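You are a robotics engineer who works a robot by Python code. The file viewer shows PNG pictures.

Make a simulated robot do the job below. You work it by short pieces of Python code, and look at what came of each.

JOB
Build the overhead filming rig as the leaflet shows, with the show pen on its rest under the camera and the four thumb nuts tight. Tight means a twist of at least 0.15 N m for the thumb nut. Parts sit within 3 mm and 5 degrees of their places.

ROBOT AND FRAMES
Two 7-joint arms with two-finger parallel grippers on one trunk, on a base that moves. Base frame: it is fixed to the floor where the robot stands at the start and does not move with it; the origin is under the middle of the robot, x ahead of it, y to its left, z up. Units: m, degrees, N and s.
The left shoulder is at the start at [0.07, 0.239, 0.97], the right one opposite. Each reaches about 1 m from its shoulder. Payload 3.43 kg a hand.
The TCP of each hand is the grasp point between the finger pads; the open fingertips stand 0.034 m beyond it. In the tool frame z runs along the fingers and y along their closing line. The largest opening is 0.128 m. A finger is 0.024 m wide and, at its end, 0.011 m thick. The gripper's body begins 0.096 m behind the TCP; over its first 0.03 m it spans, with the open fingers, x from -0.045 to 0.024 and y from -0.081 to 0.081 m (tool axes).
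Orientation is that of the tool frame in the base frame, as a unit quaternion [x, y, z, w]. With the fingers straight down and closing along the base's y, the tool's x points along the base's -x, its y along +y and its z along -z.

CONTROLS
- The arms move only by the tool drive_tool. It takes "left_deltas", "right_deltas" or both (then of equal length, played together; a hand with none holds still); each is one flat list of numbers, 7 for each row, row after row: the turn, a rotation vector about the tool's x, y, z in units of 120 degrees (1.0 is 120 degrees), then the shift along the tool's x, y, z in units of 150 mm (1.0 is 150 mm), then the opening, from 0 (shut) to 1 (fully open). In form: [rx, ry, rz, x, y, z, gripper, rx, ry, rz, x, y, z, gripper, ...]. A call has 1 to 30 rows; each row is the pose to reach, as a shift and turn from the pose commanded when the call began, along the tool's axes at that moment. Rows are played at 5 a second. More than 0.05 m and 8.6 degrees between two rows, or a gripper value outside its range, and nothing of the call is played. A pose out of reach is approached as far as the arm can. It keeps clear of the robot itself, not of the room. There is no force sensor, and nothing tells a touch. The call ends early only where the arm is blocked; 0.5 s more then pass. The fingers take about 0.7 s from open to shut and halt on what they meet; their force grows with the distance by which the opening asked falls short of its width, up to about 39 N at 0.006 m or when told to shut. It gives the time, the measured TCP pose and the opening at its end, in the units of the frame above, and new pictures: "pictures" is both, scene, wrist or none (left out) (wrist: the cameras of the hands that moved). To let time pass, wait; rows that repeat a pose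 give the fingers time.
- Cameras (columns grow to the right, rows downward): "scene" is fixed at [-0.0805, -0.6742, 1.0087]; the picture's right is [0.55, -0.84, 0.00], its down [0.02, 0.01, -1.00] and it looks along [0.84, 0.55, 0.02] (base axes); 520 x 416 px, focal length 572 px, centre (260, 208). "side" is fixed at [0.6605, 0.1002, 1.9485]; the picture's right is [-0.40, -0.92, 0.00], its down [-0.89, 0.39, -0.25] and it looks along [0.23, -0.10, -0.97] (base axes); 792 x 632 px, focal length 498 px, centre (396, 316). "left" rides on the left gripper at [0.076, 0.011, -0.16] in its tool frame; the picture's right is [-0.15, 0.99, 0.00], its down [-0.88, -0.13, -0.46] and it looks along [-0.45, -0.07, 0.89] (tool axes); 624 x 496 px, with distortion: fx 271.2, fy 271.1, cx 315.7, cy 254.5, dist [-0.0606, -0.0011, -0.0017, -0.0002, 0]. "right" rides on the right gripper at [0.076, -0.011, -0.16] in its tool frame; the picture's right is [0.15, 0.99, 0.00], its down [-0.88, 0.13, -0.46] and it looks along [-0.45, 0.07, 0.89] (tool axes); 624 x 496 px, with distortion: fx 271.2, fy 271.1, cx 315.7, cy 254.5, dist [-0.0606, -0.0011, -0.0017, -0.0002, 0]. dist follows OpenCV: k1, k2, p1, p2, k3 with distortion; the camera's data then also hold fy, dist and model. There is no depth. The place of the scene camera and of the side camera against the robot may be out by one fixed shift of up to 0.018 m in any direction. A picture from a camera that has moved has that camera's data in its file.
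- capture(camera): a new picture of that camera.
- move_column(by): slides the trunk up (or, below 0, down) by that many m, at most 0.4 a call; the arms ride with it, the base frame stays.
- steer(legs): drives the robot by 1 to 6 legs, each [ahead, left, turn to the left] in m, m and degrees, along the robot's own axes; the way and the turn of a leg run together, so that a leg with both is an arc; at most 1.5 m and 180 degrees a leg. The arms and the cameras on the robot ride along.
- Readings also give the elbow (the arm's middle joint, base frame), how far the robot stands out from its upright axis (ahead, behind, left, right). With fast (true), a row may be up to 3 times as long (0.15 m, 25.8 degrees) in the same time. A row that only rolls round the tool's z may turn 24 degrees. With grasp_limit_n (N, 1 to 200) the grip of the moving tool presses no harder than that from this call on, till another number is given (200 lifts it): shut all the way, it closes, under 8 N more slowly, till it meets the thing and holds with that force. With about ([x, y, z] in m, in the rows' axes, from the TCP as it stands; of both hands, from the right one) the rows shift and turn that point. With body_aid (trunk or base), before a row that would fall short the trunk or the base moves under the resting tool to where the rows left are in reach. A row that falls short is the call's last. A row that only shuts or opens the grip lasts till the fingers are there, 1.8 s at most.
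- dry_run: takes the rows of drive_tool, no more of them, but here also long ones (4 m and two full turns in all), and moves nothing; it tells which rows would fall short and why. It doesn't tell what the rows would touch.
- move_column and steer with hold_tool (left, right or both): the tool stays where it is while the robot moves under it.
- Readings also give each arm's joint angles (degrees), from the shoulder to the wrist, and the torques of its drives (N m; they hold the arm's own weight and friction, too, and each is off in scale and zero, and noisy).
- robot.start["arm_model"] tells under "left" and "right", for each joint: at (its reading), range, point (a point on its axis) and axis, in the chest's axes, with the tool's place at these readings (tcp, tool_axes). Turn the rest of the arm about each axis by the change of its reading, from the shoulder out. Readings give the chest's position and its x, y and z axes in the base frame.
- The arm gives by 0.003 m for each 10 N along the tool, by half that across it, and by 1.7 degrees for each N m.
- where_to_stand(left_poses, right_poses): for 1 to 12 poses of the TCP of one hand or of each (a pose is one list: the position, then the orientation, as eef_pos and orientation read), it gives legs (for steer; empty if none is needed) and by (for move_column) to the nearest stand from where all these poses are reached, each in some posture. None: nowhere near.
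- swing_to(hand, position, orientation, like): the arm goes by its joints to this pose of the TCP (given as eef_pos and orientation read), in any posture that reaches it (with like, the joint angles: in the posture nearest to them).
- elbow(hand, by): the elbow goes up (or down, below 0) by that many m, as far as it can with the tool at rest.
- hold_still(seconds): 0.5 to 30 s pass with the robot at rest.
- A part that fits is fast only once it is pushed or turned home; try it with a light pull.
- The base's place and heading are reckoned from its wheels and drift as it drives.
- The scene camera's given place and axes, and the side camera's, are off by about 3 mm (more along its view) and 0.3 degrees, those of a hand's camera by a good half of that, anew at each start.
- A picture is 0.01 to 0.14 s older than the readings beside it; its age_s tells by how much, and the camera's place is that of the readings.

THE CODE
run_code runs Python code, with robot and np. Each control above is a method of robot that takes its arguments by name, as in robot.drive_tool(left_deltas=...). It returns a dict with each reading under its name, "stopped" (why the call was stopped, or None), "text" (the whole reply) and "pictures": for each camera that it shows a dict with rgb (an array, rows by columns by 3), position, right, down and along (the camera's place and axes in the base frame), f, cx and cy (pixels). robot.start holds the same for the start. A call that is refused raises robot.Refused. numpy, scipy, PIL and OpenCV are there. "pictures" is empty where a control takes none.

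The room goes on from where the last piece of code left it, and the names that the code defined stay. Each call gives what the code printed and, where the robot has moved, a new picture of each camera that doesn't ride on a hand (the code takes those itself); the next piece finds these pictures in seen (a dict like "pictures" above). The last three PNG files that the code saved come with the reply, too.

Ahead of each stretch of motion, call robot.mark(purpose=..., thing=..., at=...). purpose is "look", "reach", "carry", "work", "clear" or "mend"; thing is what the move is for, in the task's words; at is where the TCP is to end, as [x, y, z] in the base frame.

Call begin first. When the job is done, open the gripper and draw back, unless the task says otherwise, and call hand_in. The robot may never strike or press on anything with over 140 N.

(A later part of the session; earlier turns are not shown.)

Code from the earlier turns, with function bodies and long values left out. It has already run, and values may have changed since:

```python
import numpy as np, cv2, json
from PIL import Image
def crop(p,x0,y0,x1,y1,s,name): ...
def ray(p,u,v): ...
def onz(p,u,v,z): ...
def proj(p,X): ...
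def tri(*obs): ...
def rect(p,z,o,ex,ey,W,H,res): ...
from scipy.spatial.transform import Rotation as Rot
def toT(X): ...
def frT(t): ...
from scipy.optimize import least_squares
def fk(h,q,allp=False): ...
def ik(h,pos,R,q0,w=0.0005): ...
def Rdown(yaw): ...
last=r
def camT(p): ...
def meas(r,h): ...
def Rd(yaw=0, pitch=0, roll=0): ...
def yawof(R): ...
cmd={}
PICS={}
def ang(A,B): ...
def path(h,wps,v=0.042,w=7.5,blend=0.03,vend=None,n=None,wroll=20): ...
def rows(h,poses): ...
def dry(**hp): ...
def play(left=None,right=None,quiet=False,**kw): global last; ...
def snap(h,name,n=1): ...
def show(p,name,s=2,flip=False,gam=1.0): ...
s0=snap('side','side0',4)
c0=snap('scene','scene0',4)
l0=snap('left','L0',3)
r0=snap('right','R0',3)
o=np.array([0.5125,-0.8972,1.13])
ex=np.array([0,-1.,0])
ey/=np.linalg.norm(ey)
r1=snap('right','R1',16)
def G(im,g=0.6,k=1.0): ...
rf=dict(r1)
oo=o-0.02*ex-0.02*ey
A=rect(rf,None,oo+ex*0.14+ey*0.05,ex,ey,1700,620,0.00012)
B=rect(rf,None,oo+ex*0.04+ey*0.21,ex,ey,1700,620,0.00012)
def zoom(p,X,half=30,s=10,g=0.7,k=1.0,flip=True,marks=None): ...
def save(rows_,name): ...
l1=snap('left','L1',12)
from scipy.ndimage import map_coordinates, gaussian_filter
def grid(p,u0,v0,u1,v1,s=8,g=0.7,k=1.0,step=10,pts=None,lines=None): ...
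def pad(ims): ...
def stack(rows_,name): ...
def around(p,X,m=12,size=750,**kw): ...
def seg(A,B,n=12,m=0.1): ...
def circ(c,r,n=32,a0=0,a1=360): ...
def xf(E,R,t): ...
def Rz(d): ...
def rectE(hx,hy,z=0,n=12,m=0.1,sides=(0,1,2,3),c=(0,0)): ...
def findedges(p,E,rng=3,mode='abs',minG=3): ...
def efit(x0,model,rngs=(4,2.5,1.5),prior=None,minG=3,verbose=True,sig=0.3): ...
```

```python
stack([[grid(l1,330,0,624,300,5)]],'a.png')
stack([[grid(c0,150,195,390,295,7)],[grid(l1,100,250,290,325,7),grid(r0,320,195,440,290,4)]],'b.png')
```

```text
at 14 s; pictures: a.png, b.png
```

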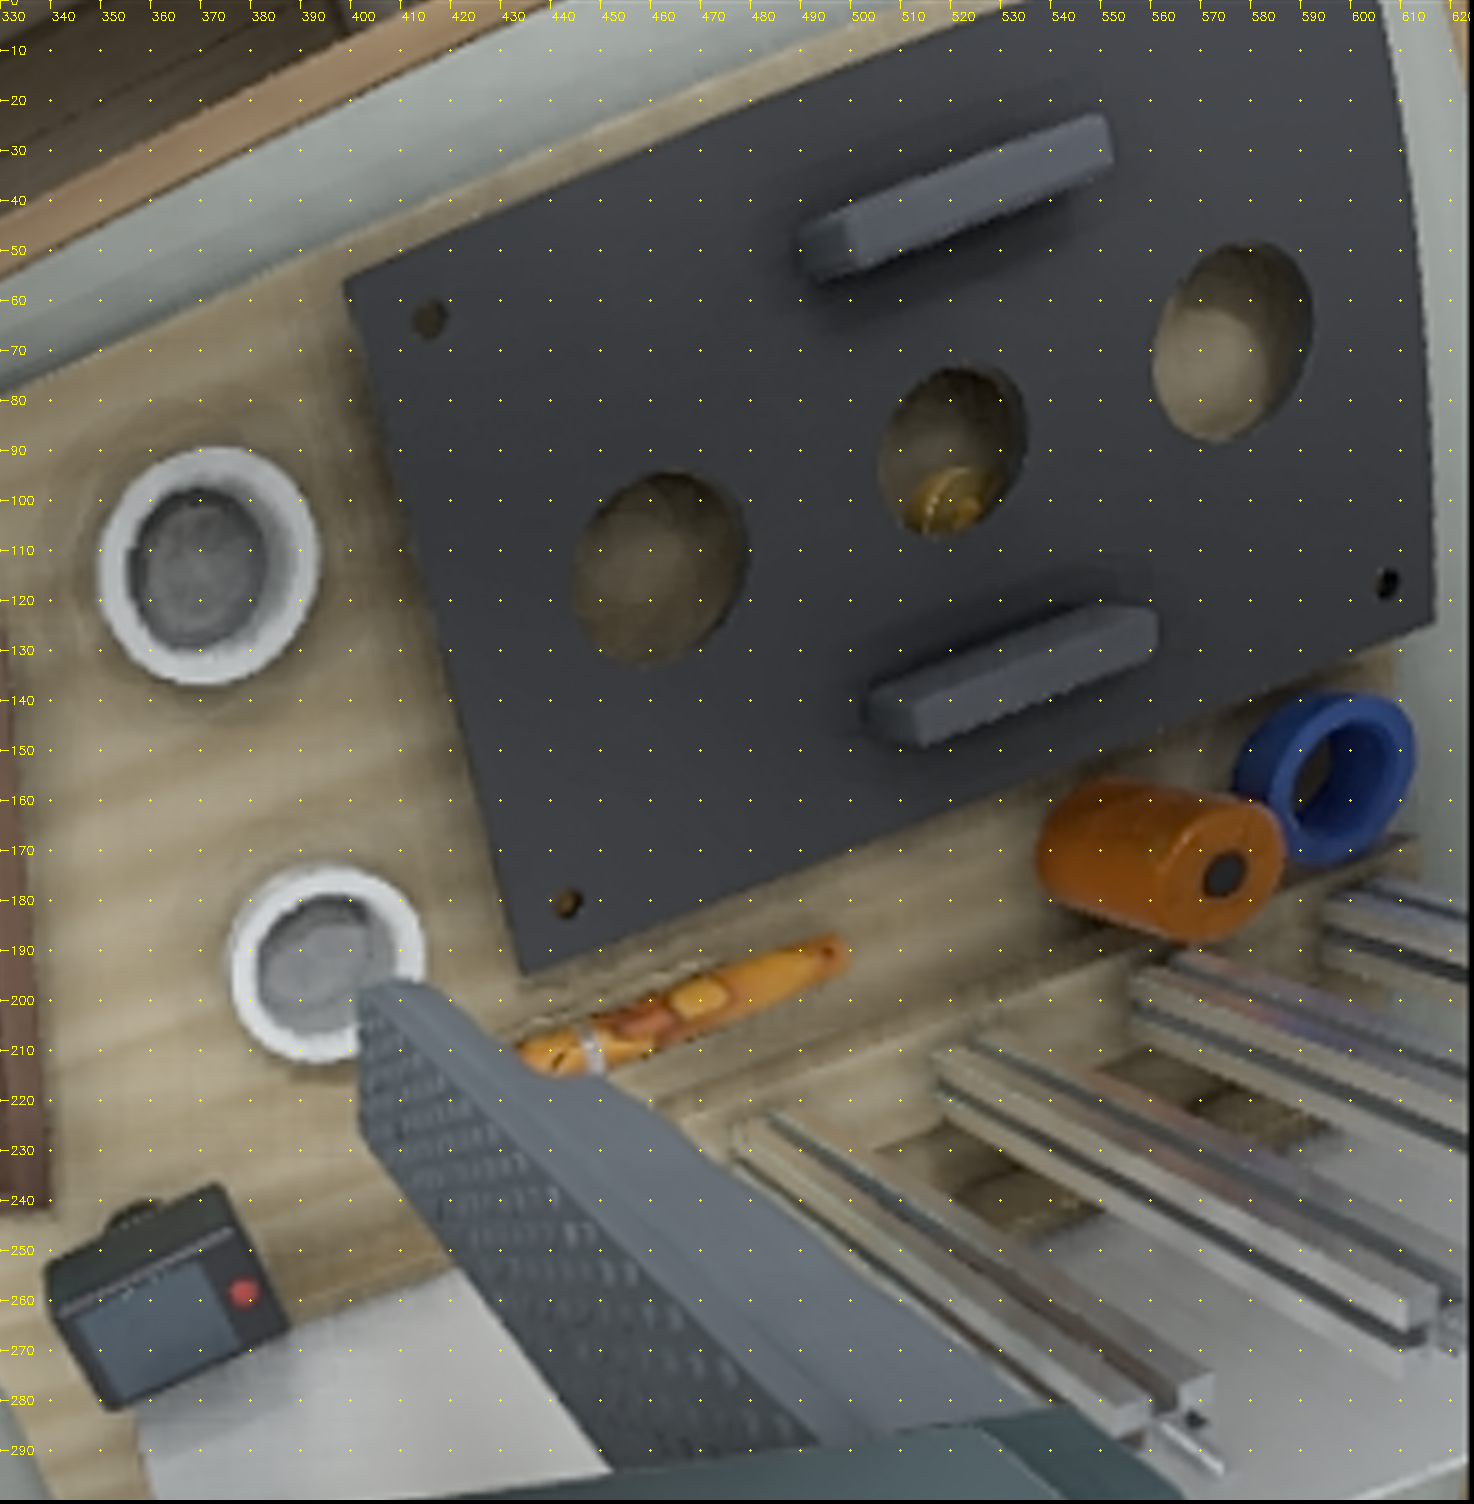

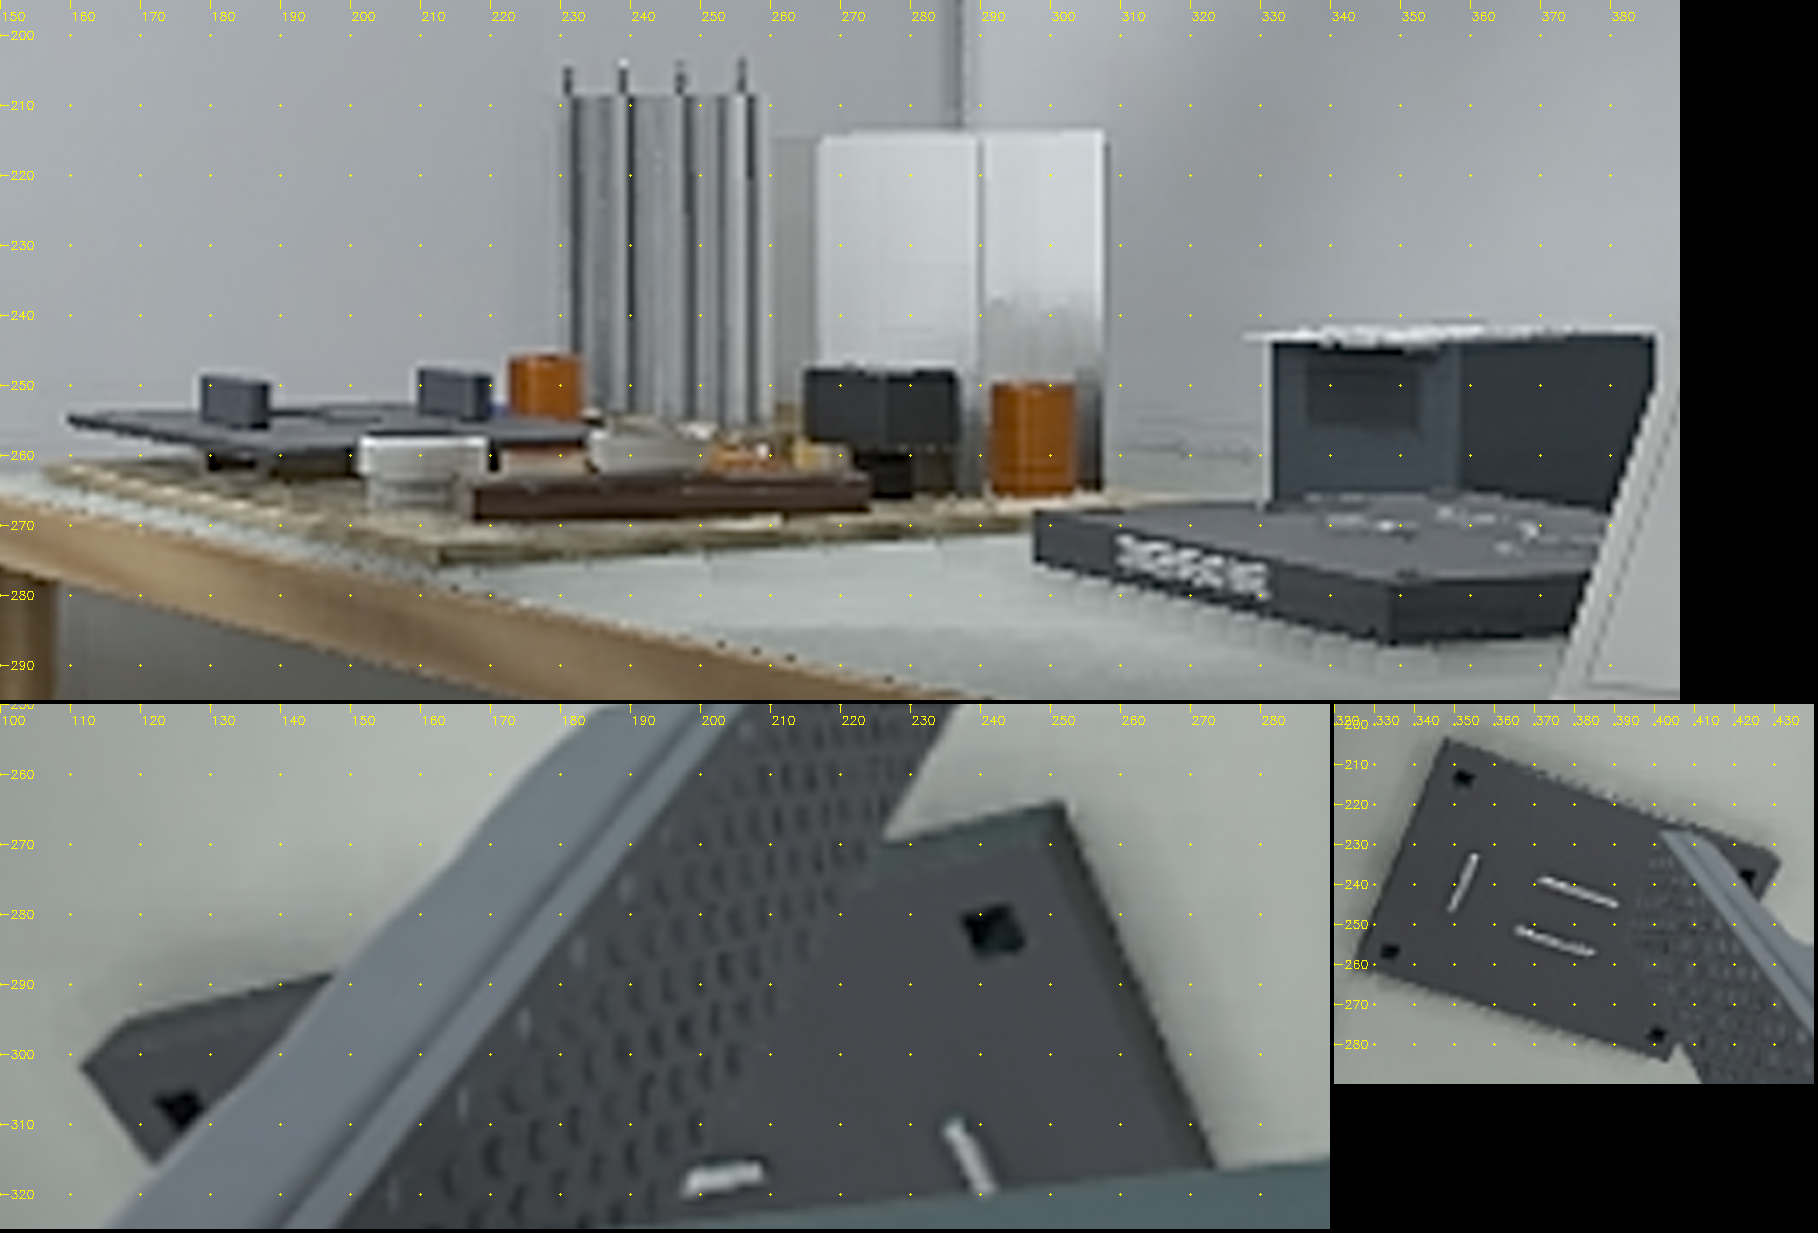

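```python
OBS={
'L0':dict(tpFR=(406.4,115.1),tpFL=(494.5,107.3),tpBR=(405.4,172.7),tpBL=(487,165),w2=(381.6,130.8),w1=(381.5,172),red=(365.5,201.4),or1=(464.4,187),blue=(479.6,182.8),
  bdFR=(326.7,114),bdBR=(336.7,237),cFR=(399.7,110),cBR=(399,178.8),cBL=(491.2,169.5),cFL=(500.8,100.8),hFR=(208.4,196.3),hFL=(286.8,198.5),hBL=(287.1,243.7),
  s1R=(356,230),s2R=(356.3,251.7),s2L=(407.3,245.7),bkL=(507.5,236),rBL=(347.7,189.7),rFL=(361,127.8),mL=(276.7,222),mF=(248.3,214.5),mB=(249.5,228.2),band=(404,188.8)),
'R0':dict(tpFR=(554.1,202),tpFL=(612.5,216.5),tpBR=(528.6,246.6),tpBL=(585.9,258.3),w2=(531,207.7),w1=(513.4,240.6),red=(493.7,262.8),or1=(567.7,272.2),or2=(472.8,279.6),
  bdFR=(491.5,176.3),cFL=(618.7,213.3),cBL=(587.8,263.3),s1R=(493,290.2),s1L=(534,296),s2L=(523,313),s2R=(492.6,309.6),bkL=(591.5,323),bkR=(536,315),hFR=(352.4,213.3),hBR=(333.9,256.8),hBL=(401,277.6),
  rBL=(477.3,246.3),rFL=(514,201),p1=(612,312.8),p4=(565,305),mR=(352.4,239.5),mF=(381,241.9),mB=(375.3,254.4),band=(520,259.3)),
'side0':dict(tpFR=(190.7,273),tpFL=(95,265.9),tpBR=(201.9,216.6),tpBL=(108.9,209.6),w2=(219.9,262.8),w1=(227.6,222.3),red=(249.4,191.2),or1=(136.7,188),or2=(267.5,167.2),blue=(119.2,192.3),
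  bdFR=(277.5,292),bdBR=(295.8,161),cBL=(104.7,203.7),cBR=(209.2,211.3),cFR=(196.8,280),s1L=(200,150.6),s1R=(258.7,155),s2L=(204.7,126),s2R=(263,130.1),bkL=(89.5,118.5),bkR=(183.3,125),
  rBL=(270.3,210.6),rFL=(242,269),p1=(79,135),p4=(161,140.8),nut1=(208.1,175.7),band=(206.6,200.4)),
'L1':dict(tpFR=(415.8,63.8),tpBR=(443.6,180.7),tpBL=(607.5,116.5),w2=(371.8,113.2),w1=(395.5,192.8),red=(378.8,258.4),or1=(574.8,175),cFR=(398.5,57),cBR=(434.7,195.2),cBL=(617,124),hFL=(241.9,282.2),
  rBL=(340.5,241.5),rFL=(331,125),p4=(574.5,294),band=(448.7,210.2)),
'scene0':dict(p1=(231.2,204.3),p4=(256,203.4),s1L=(267,214.4),s1R=(289.7,214),s2R=(307.5,213.7),or1=(227.8,246),or2=(297.6,250),w2=(210.3,257.6),bdFR=(212.8,272.8),cFL=(159.8,254.3),hFR=(351.5,277)),
}
def blob(p,u,v,r=4,sign=-1,it=3):
    g=p.get('f32',p['rgb']).astype(float).mean(-1)
    for i in range(it):
        U,V=np.meshgrid(np.arange(int(u-r-2),int(u+r+3)),np.arange(int(v-r-2),int(v+r+3))); d=np.hypot(U-u,V-v); I=g[V,U]
        bg=np.median(I[(d>r)&(d<r+2)]); w=sign*(I-bg); w=np.clip(w-0.25*w[d<=r].max(),0,0.5*w[d<=r].max())*(d<=r); u,v=(w*U).sum()/w.sum(),(w*V).sum()/w.sum()
    return (float(u),float(v))
for n,uv in dict(hFL=(343,214),hFR=(434.6,233.8),hBL=(358.2,162.7),hBR=(446.7,181)).items(): OBS['side0'][n]=blob(s0,*uv)
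for n,uv in dict(mL=(362,190),mR=(429,203.7),mB=(397.3,189),mF=(393.3,204.7)).items(): OBS['side0'][n]=blob(s0,*uv,r=14 if n in('mF','mB') else 10,sign=1) if n in('mL','mR') else uv
def moved(p,d):
    q=dict(p); Rm=Rot.from_rotvec(d[3:]).as_matrix(); q['position']=p['position']+d[:3]
    for k in('right','down','along'): q[k]=Rm@p[k]
    return q
names=list(OBS); ptn=sorted({k for o in OBS.values() for k in o if sum(k in oo for oo in OBS.values())>=2})
X0=np.array([tri(*[(PICS[n],*OBS[n][k]) for n in names if k in OBS[n]])[0] for k in ptn])
def f(x):
    D=x[:6*len(names)].reshape(-1,6);X=x[6*len(names):].reshape(-1,3);r=[]
    for n,d in zip(names,D):
        ks=[k for k in OBS[n] if k in ptn]; q=moved(PICS[n],d)
        r.append(((proj(q,X[[ptn.index(k) for k in ks]])-np.array([OBS[n][k] for k in ks]))/0.35).ravel())
    for n,d in zip(names,D):
        s=(0.012,0.006) if n in('side0','scene0') else (0.002,0.004)
        r.append(np.r_[d[:3]/s[0],d[3:]/s[1]])
    I=lambda k:X[ptn.index(k),2]
    for grp in (['tpFR','tpFL','tpBR','tpBL','cFL','cBL','cBR','cFR'],['hFL','hFR','hBL','hBR'],['s1L','s1R','s2L','s2R','bkL','bkR'],['w1','w2'],['or1','or2']):
        z=np.array([I(k) for k in grp]); r.append((z-z.mean())/0.0004)
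    return np.concatenate(r)
s=least_squares(f,np.r_[np.zeros(6*len(names)),X0.ravel()],loss='soft_l1',x_scale='jac')
D=s.x[:6*len(names)].reshape(-1,6);X=s.x[6*len(names):].reshape(-1,3);PT=dict(zip(ptn,X))
print('rms',np.sqrt(np.mean(s.fun**2)))
for n,d in zip(names,D): print(n,(d[:3]*1000).round(1),np.degrees(d[3:]).round(2))
for k in ptn: print(k,PT[k])
ADJ={n:moved(PICS[n],d) for n,d in zip(names,D)}
for a,b in [('hFL','hFR'),('hBL','hBR'),('hFL','hBL'),('hFR','hBR'),('tpFL','tpFR'),('tpBL','tpBR'),('tpFL','tpBL'),('tpFR','tpBR'),('s1L','s1R'),('bkL','bkR'),('rBL','rFL'),('mL','mR'),('mF','mB')]: print(a,b,round(np.linalg.norm(PT[a]-PT[b]),4))
```

```text
rms 1.7424196824460887
L0 [ 0.5 -0.1  2.6] [ 0.04 -0.15  0.04]
R0 [-0.8  0.8 -2.2] [-0.11  0.1   0.18]
side0 [ 3.3 -7.8  1. ] [ 0.16  0.06 -0.1 ]
L1 [ 0.2 -0.3  0.1] [-0.15  0.01  0.04]
scene0 [  2.   -5.8 -10.2] [-0.1   0.19 -0.53]
band [ 0.2487 -0.2995  0.8715]
bdBR [ 0.367  -0.5005  0.8643]
bdFR [ 0.0319 -0.4879  0.8561]
bkL [ 0.3651 -0.0765  1.0064]
bkR [ 0.3572 -0.2845  1.0064]
blue [ 0.2581 -0.0905  0.876 ]
cBL [ 0.2251 -0.0633  0.8794]
cBR [ 0.2163 -0.3142  0.8794]
cFL [ 0.0564 -0.0568  0.8794]
cFR [ 0.0478 -0.3089  0.8793]
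hBL [ 0.3664 -0.6521  0.8691]
hBR [ 0.326  -0.8691  0.869 ]
hFL [ 0.2279 -0.626   0.869 ]
hFR [ 0.1876 -0.8433  0.8689]
mB [ 0.2976 -0.7516  0.8722]
mF [ 0.2565 -0.7444  0.8711]
mL [ 0.2899 -0.6672  0.8755]
mR [ 0.2622 -0.8273  0.8704]
or1 [ 0.2561 -0.147   0.9036]
or2 [ 0.3238 -0.4457  0.9034]
p1 [ 0.2998 -0.0888  1.0421]
p4 [ 0.2934 -0.2617  1.0412]
rBL [ 0.2279 -0.4551  0.8722]
rFL [ 0.0805 -0.4045  0.8691]
red [ 0.2549 -0.4141  0.9126]
s1L [ 0.2958 -0.3292  1.0065]
s1R [ 0.2925 -0.4558  1.0064]
s2L [ 0.3552 -0.3311  1.0065]
s2R [ 0.3517 -0.4583  1.0068]
tpBL [ 0.2105 -0.0768  0.8793]
tpBR [ 0.2024 -0.2984  0.8793]
tpFL [ 0.0697 -0.0718  0.8794]
tpFR [ 0.062  -0.2932  0.8795]
w1 [ 0.1896 -0.3619  0.8837]
w2 [ 0.0886 -0.357   0.8838]
hFL hFR 0.221
hBL hBR 0.2208
hFL hBL 0.1409
hFR hBR 0.1409
tpFL tpFR 0.2215
tpBL tpBR 0.2217
tpFL tpBL 0.1409
tpFR tpBR 0.1405
s1L s1R 0.1266
bkL bkR 0.2082
rBL rFL 0.1558
mL mR 0.1625
mF mB 0.0418
at 14 s; pictures: none, as the robot has not moved
```

```python
zt=0.873
def m_rest(x,p=l1,z=zt): return xf(rectE(x[3],x[4],0,14),Rz(x[2]),np.array([x[0],x[1],z]))
x=efit([0.149,-0.447,-18.5,0.078,0.017],lambda x:[(l1,m_rest(x))]);print(x); xrest=x
stack([[around(l1,m_rest(x)[:,:3]),around(ADJ['L0'],m_rest(x)[:,:3]),around(ADJ['side0'],m_rest(x)[:,:3])]],'a.png')
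# heights from the scene view
cs=ADJ['scene0']
def hgt(p,X,u,v):
    o,d=ray(p,u,v); t=np.linalg.norm((np.array(X)-o)[:2])/np.linalg.norm(d[:2]); return round(float(o[2]+t*d[2]),4)
print('rest top/bot',hgt(cs,(0.07,-0.44,0),217.5,263.4),hgt(cs,(0.07,-0.44,0),217.5,269.3))
print('base top/bot',hgt(cs,(0.165,-0.858,0),349,278),hgt(cs,(0.165,-0.858,0),349,287.3))
print('board top/bot',hgt(cs,PT['bdFR'],212.8,272.8),hgt(cs,PT['bdFR'],212.8,275.5))
print('light',hgt(cs,PT['or2'],297.6,249.8),hgt(cs,PT['or2']+[-.015,0,0],297.6,266))
print('cam',[hgt(cs,(0.235,-0.46,0),276,v) for v in(248,259,266.3)])
print('post',[hgt(cs,PT['p4'],256,v) for v in(203.3,208.6)])
```

```text
[54/56 med 0.28] 
 sd [0.0001 0.0001 0.1477 0.0001 0.0001]
[  0.1485  -0.4455 -19.0235   0.0784   0.0183]
rest top/bot 0.8754 0.8598
base top/bot 0.869 0.8494
board top/bot 0.8564 0.8496
light 0.9038 0.858
cam [0.9123, 0.8818, 0.8615]
post [1.0413, 1.0247]
at 14 s; pictures: a.png
```

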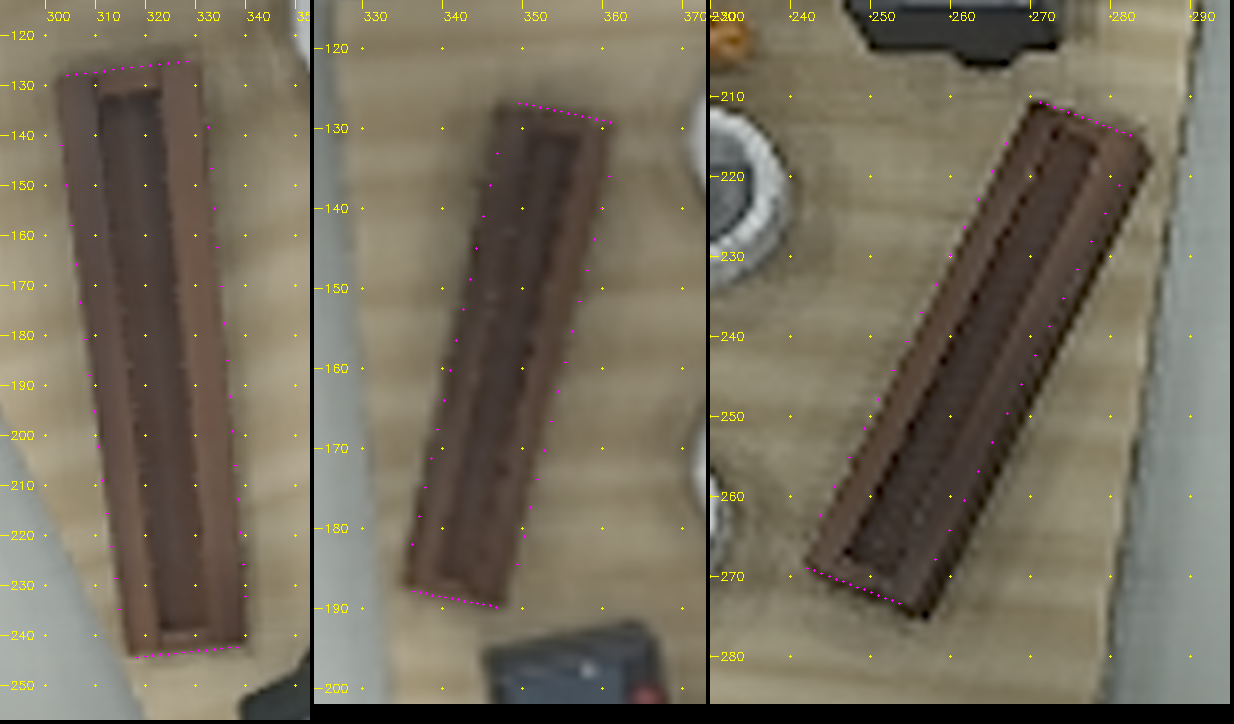

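```python
def B(t): return [round(float(x),3) for x in frT(t)]
def resync(h,f=1.0,fr=0.0):
    p,R=meas(last,h); cmd[h][0]=cmd[h][0]+f*(p-cmd[h][0])
    cmd[h][1]=Rot.from_rotvec(fr*Rot.from_matrix(R@cmd[h][1].T).as_rotvec()).as_matrix()@cmd[h][1]
resync('left',1,1);resync('right',1,1)
def lookat(c,t,h='right',up=(0,0,1),px=(315.7,150)):
    """tool pose whose camera sits at c and sees t at pixel px, camera on the hand's lower/near side"""
    off=np.array([0.076,-0.011 if h=='right' else 0.011,-0.16])
    d=np.array(t,float)-c; yaw=np.degrees(np.arctan2(d[1],d[0])); el=np.degrees(np.arctan2(np.hypot(d[0],d[1]),-d[2]))
    a=27+np.degrees(np.arctan((px[1]-254.5)/271))
    R=Rd(yaw,el-a); return np.array(c)-R@off,R
# candidate parking pose of the right hand: before the bench, looking at the base from the front right
for c in [(-0.10,-1.0,1.12),(-0.08,-0.98,1.05),(-0.12,-0.95,1.1)]:
    p,R=lookat(np.array(c),(0.277,-0.747,0.95)); print(c,p,R[:,2], p-0.236*R[:,2])
    ch=toT(last['chest position']); q,e=ik('right',p-ch,R,np.array(last['right_joint angles'])); print('  ',q.round(0),round(e,3), fk('right',q,True)[2][3]+ch)
```

```text
(-0.1, -1.0, 1.12) [ 0.0409 -0.8922  1.1168] [ 0.7435  0.499  -0.4453] [-0.1345 -1.0099  1.2219]
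   [ 103.   70. -125.  144. -164.   16. -105.] 1.128 [-0.1069 -1.4019  1.302 ]
(-0.08, -0.98, 1.05) [ 0.0614 -0.8746  1.0694] [ 0.7913  0.5164 -0.3275] [-0.1253 -0.9964  1.1467]
   [  -3.   45.  -29.  144. -164.   29. -156.] 0.811 [-0.2689 -1.3001  0.963 ]
(-0.12, -0.95, 1.1) [ 0.0327 -0.8596  1.1028] [ 0.8101  0.4143 -0.4148] [-0.1585 -0.9573  1.2007]
   [ -11.   33.  -25.  144. -164.   27. -167.] 1.318 [-0.3197 -1.233   0.9144]
at 14 s; pictures: none, as the robot has not moved
```

```python
pp_,Rp=lookat(np.array((0.0,-1.2,1.30)),(0.277,-0.747,0.95),px=(315,170)); print(pp_,Rp[:,2],pp_-0.236*Rp[:,2])
ch=toT(last['chest position']); q,e=ik('right',pp_-ch,Rp,np.array(last['right_joint angles'])); print('  ',q.round(0),round(e,3), fk('right',q,True)[2][3]+ch)
pr_=path('right',[((0.33,-1.09,1.25),Rd(15,36)),(pp_,Rp)])
pl_=path('left',[((0.1485,-0.4455,0.935),Rd(-19),0.52)],v=0.03)
print(len(pr_),len(pl_)); dry(right=pr_); dry(left=pl_)
```

```text
[ 0.0787 -1.0503  1.2462] [ 0.3811  0.6232 -0.6829] [-0.0113 -1.1973  1.4074]
   [  42.   56.    6.  137.  -74.   97. -172.] 0.0 [-0.0978 -1.3681  1.1287]
11 7
every row is in reach
every row is in reach
at 14 s; pictures: scene, side
```

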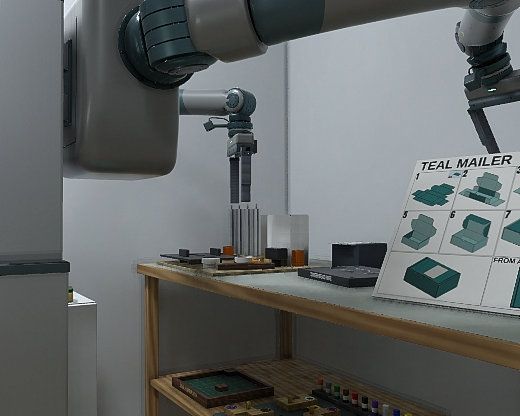

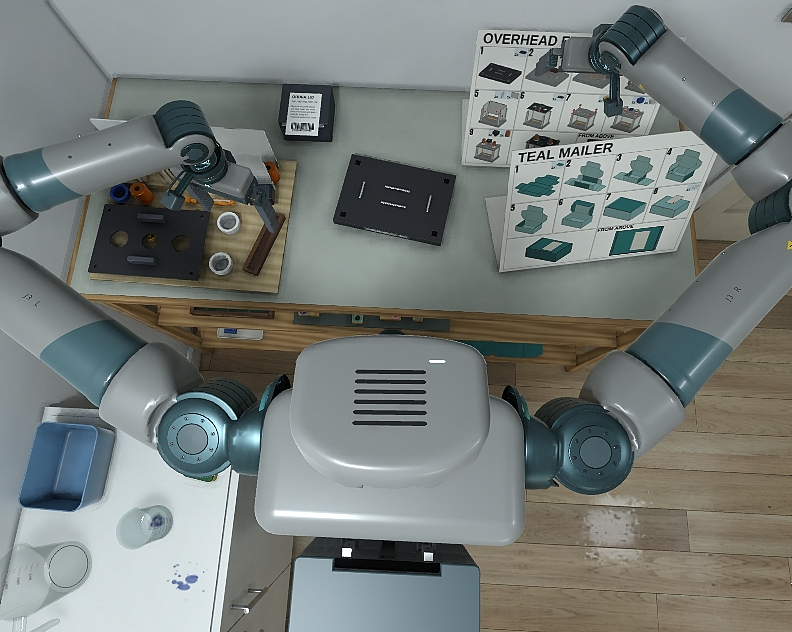

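```python
pr_=path('right',[((0.33,-1.11,1.25),Rd(8,33)),((0.09,-1.19,1.28),Rd(28,28))])
pl_=path('left',[((0.1485,-0.4455,0.935),Rd(-19),0.52)],n=len(pr_))
robot.mark(purpose="reach",thing="pen rest",at=B((0.1485,-0.4455,0.897)))
play(left=pl_,right=pr_)
l2=snap('left','L2',4);r2=snap('right','R2',2)
stack([[grid(l2,100,0,624,330,3,pts=m_rest(xrest)[:,:3],step=20)]],'a.png'); show(r2,'b.png',1.5,True)
```

```text
t=17.6 left cmd [ 0.1485 -0.4455  0.935 ] err mm [ 2.4 -0.3  1. ] rot [-0.01  0.11  0.28] w 0.067 
   q [95.9, 58.4, -115.5, 119.0, 82.6, -70.6, 42.7] tau [21.14, -2.7, 10.17, 0.62, -0.14, 0.14, 0.1] elbow [-0.026 -0.184  1.285]
t=17.6 right cmd [ 0.09 -1.19  1.28] err mm [-2.7 -0.1 -1.5] rot [ 0.12 -0.36 -0.16] w 0.1279 
   q [120.3, 85.5, -81.8, 126.1, -72.4, 91.6, -162.9] tau [6.66, -11.44, 6.25, -2.47, -0.18, -0.33, 0.17] elbow [-0.234 -1.434  1.315]
at 18 s; pictures: scene, side, a.png, b.png
```

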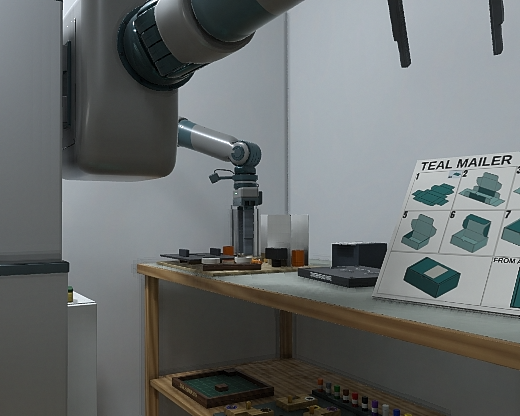

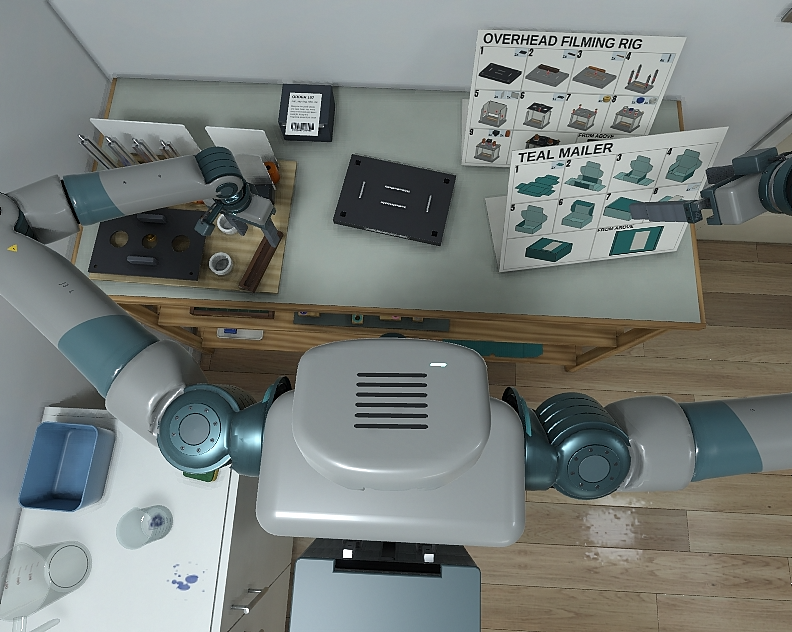

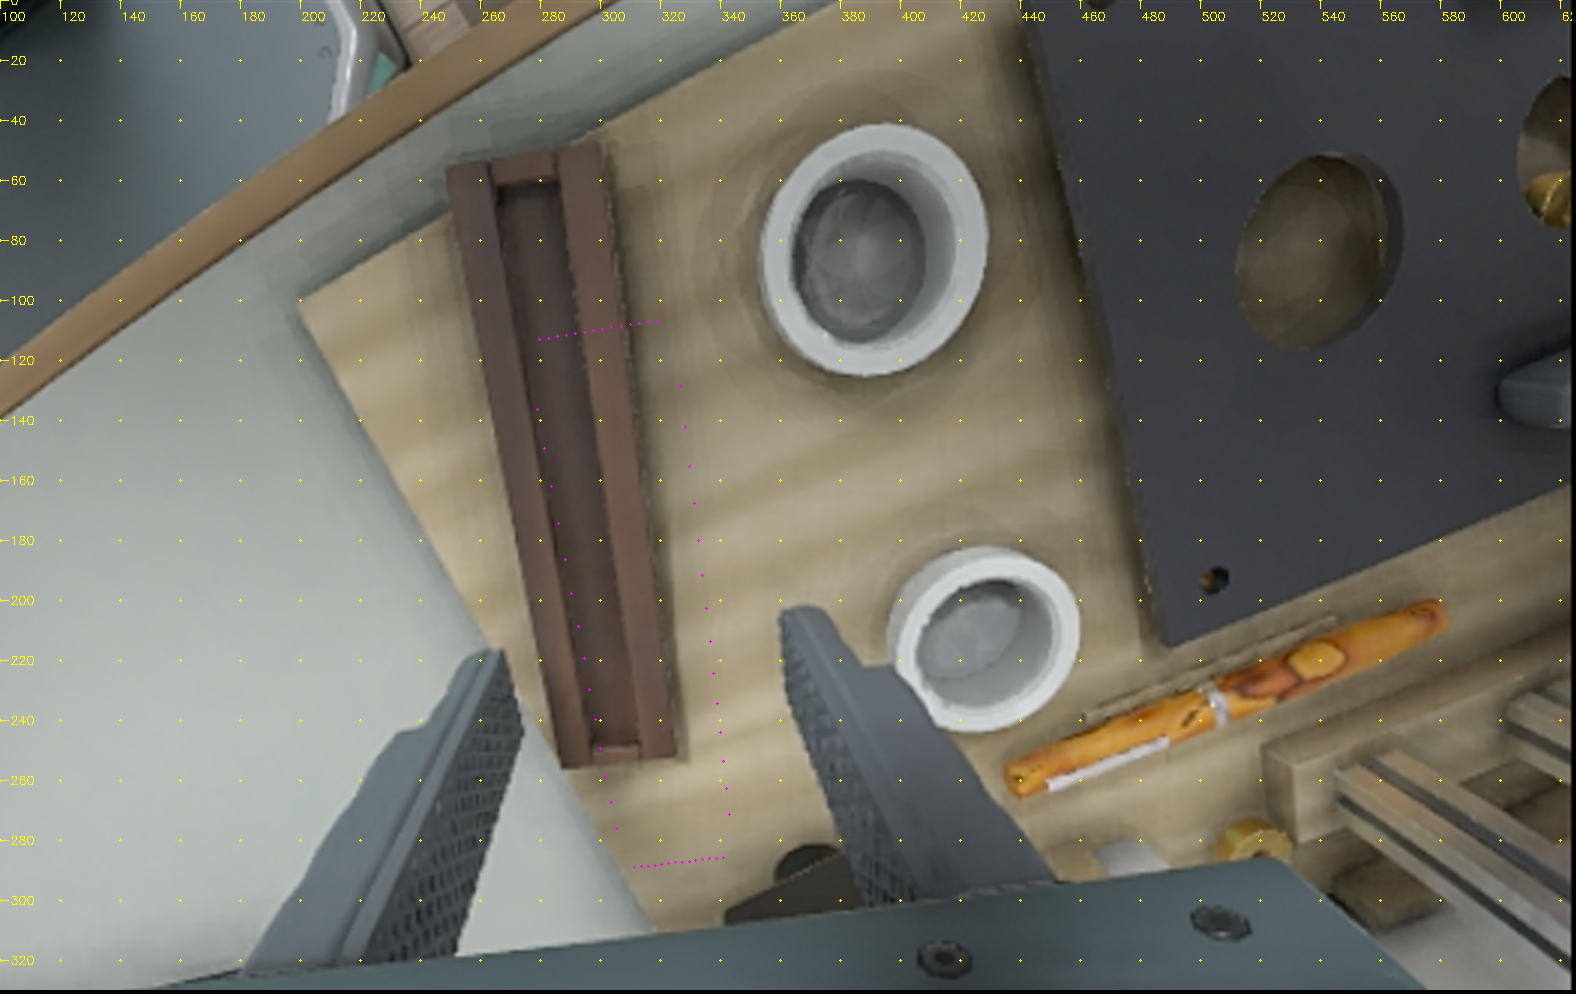

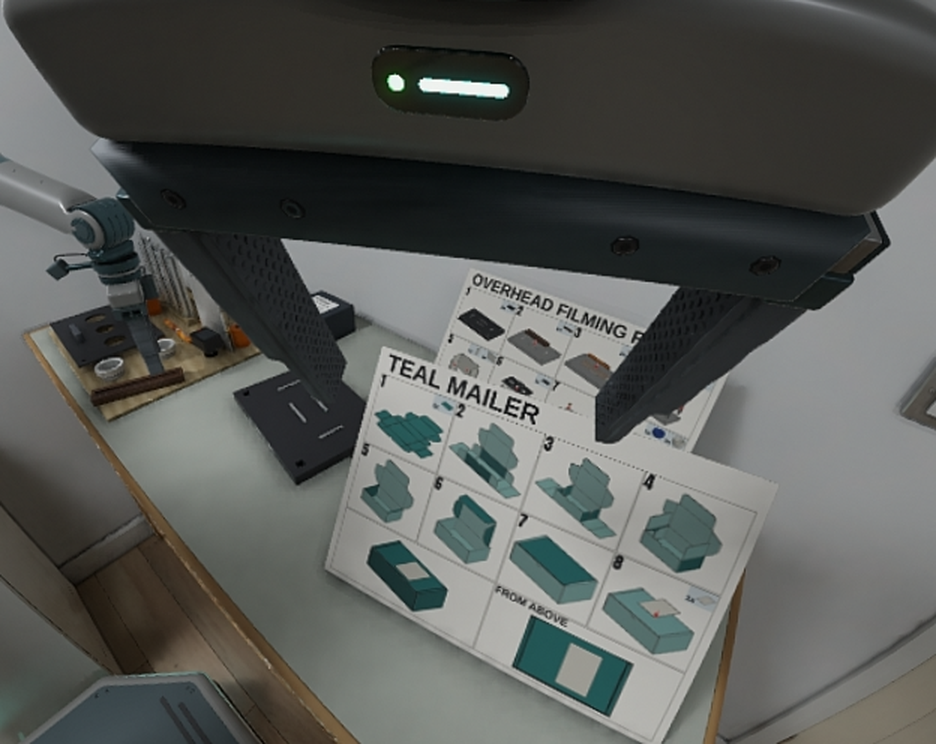

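```python
s1=snap('side','side1',4);c1=snap('scene','scene1',4)
stack([[grid(s0,70,110,470,310,4,step=0)],[grid(s1,70,110,470,310,4,step=0)]],'a.png')
cs_=[onz(l2,u,v,0.873) for u,v in[(248.5,55.5),(299.5,47.5),(325.5,251.5),(287,256.5)]];print(np.array(cs_),np.mean(cs_,0))
c=np.mean(cs_,0)
x=efit([c[0],c[1],-18.5,0.078,0.018],lambda x:[(l2,m_rest(x))]);print(x); xrest=x
stack([[around(l2,m_rest(x)[:,:3],size=900),grid(c1,190,240,300,285,7)]],'b.png')
for k,uv in dict(w2=(391.5,83),w1=(429.3,213.5),tpBR=(504.7,193),cBR=(489,215.5),band=(505.5,235),bdFR=(200.5,100)).items():
    print(k,proj(l2,PT[k]),uv, tri((l2,*uv),*[(ADJ[n],*OBS[n][k]) for n in ('L0','R0','L1','side0') if k in OBS[n]])[0],PT[k])
```

```text
[[ 0.028  -0.4346  0.873 ]
 [ 0.0403 -0.4013  0.873 ]
 [ 0.187  -0.4543  0.873 ]
 [ 0.1754 -0.4882  0.873 ]] [ 0.1077 -0.4446  0.873 ]
[52/56 med 0.16] 
 sd [0.0001 0.0001 0.0781 0.0001 0.0001]
[  0.1079  -0.4446 -19.9735   0.0787   0.0183]
w2 [390.1896  83.9164] (391.5, 83) [ 0.0887 -0.3565  0.8827] [ 0.0886 -0.357   0.8838]
w1 [427.9307 213.7532] (429.3, 213.5) [ 0.1901 -0.3613  0.8823] [ 0.1896 -0.3619  0.8837]
tpBR [502.9885 192.3574] (504.7, 193) [ 0.2032 -0.2974  0.8775] [ 0.2024 -0.2984  0.8793]
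cBR [487.9561 214.9328] (489, 215.5) [ 0.2147 -0.3156  0.8836] [ 0.2163 -0.3142  0.8794]
band [505.2656 235.3014] (505.5, 235) [ 0.2484 -0.2997  0.8718] [ 0.2487 -0.2995  0.8715]
bdFR [199.2748 102.6138] (200.5, 100) [ 0.0315 -0.487   0.854 ] [ 0.0319 -0.4879  0.8561]
at 18 s; pictures: a.png, b.png
```

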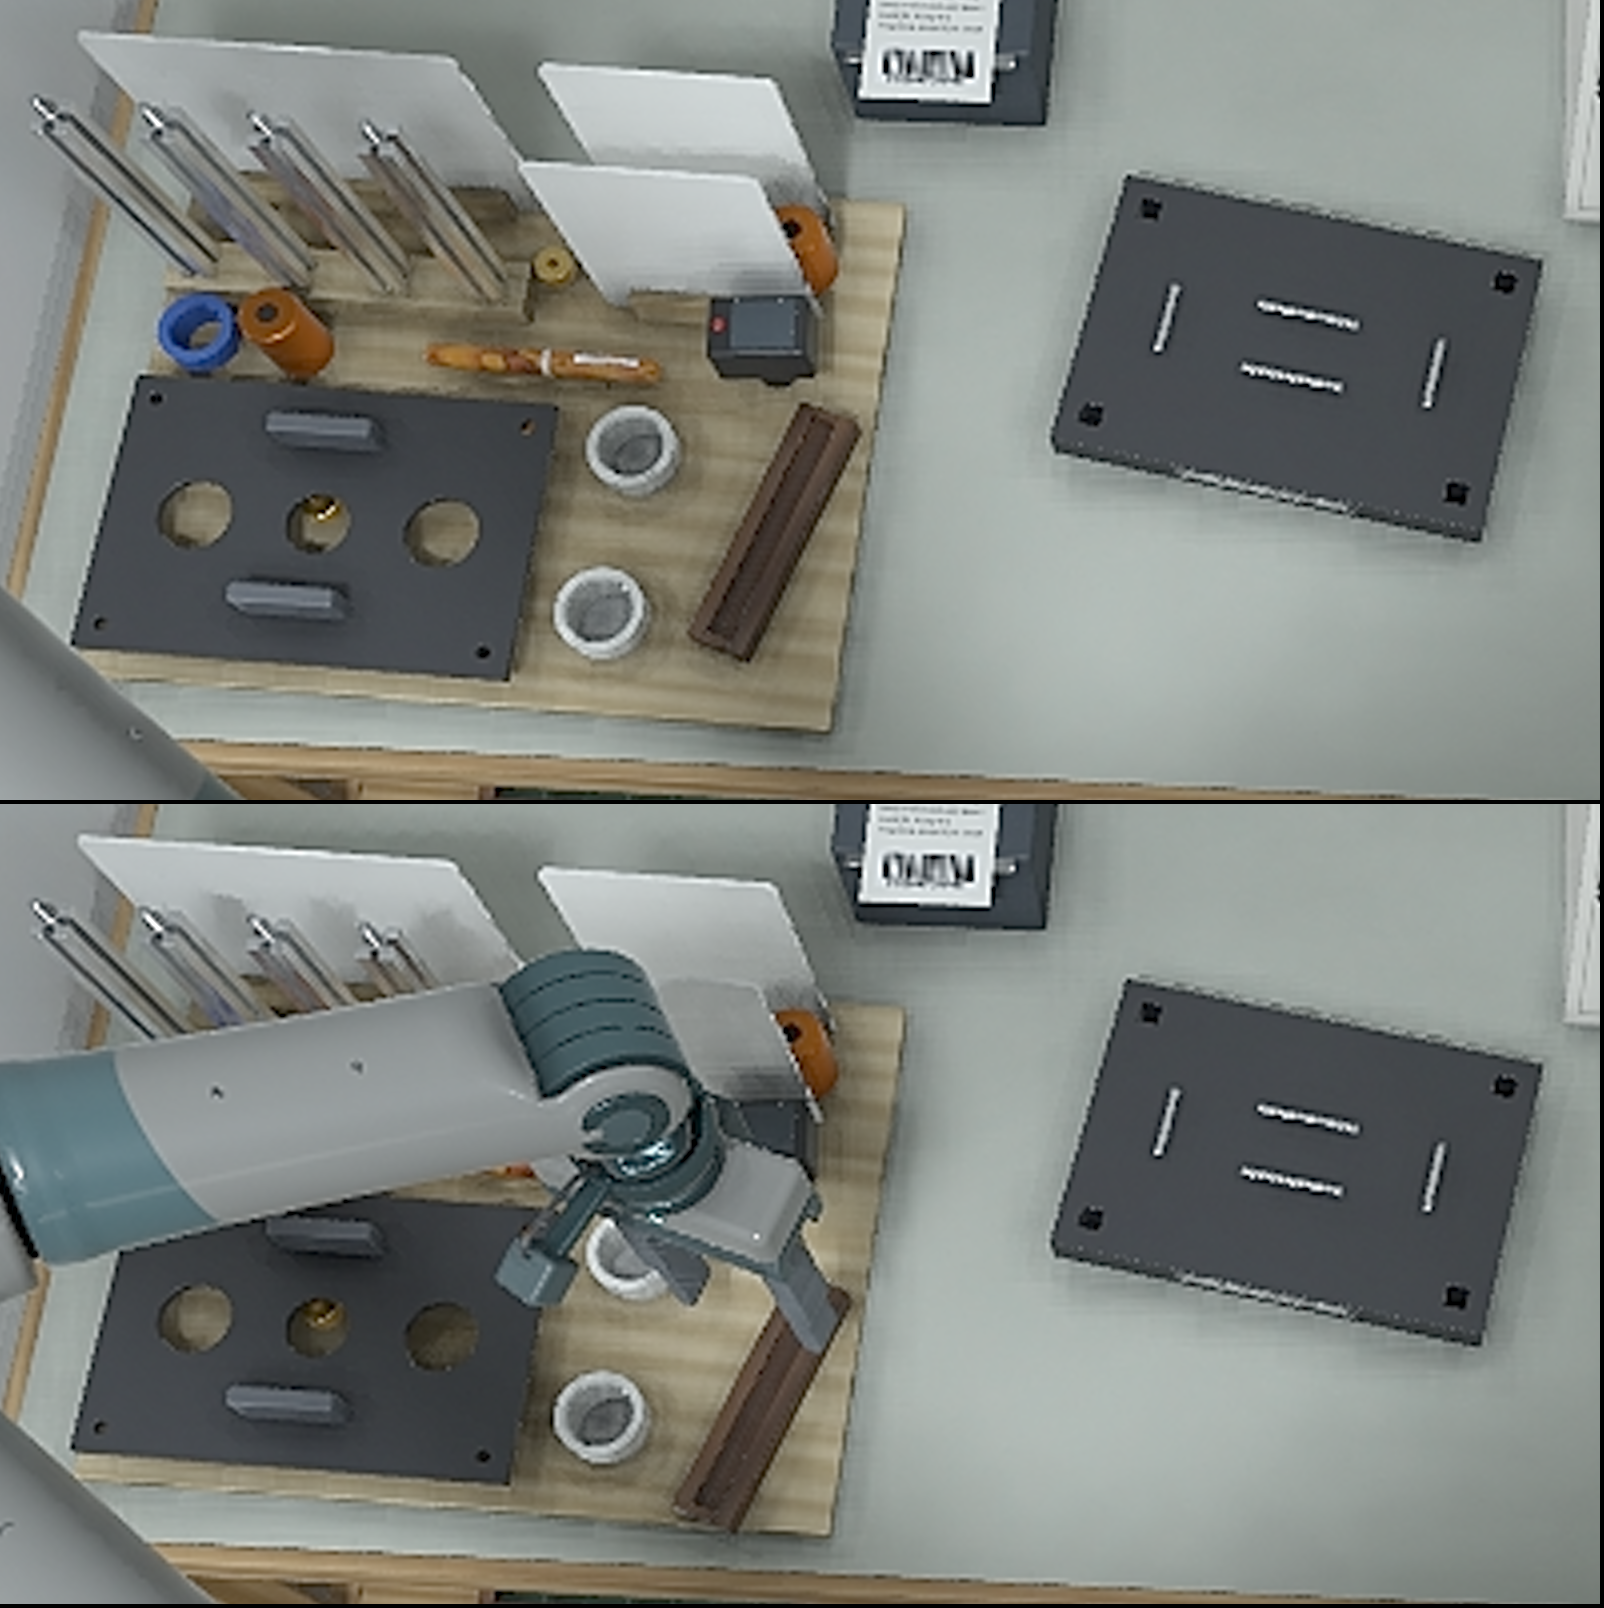

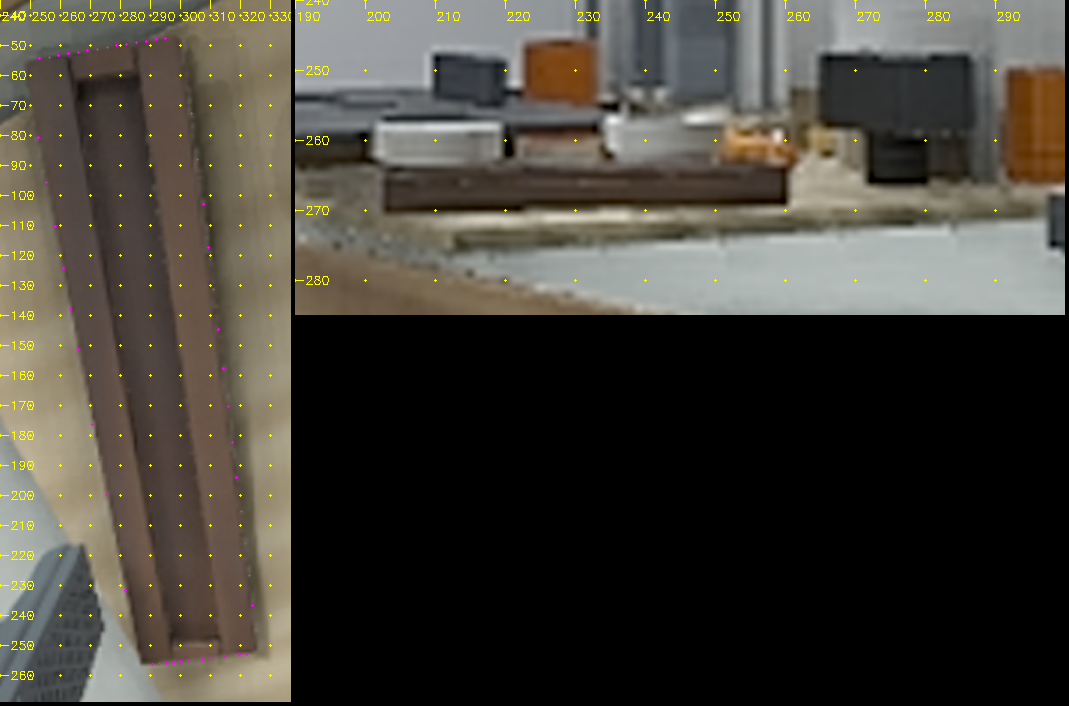

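```python
resync('left',1,0.5)
robot.mark(purpose="reach",thing="pen rest",at=B((0.108,-0.4446,0.898)))
play(left=path('left',[((0.112,-0.4446,0.925),Rd(-20),0.48),((0.1079,-0.4446,0.898),Rd(-20),0.45)],v=0.018,blend=0.012))
l3=snap('left','L3',4);c2=snap('scene','scene2',4)
stack([[grid(l3,220,60,420,330,4,pts=m_rest(xrest)[:,:3],step=20),grid(c2,190,225,280,285,8)]],'a.png')
```

```text
t=19.8 left cmd [ 0.1079 -0.4446  0.898 ] err mm [ 0.6 -1.2 -0.9] rot [-0.01  0.11 -0.21] w 0.0579 
   q [92.0, 60.5, -118.1, 124.6, 75.1, -68.0, 46.8] tau [20.02, -2.08, 10.27, 1.3, -0.19, 0.18, 0.06] elbow [-0.044 -0.176  1.268]
at 20 s; pictures: scene, side, a.png
```

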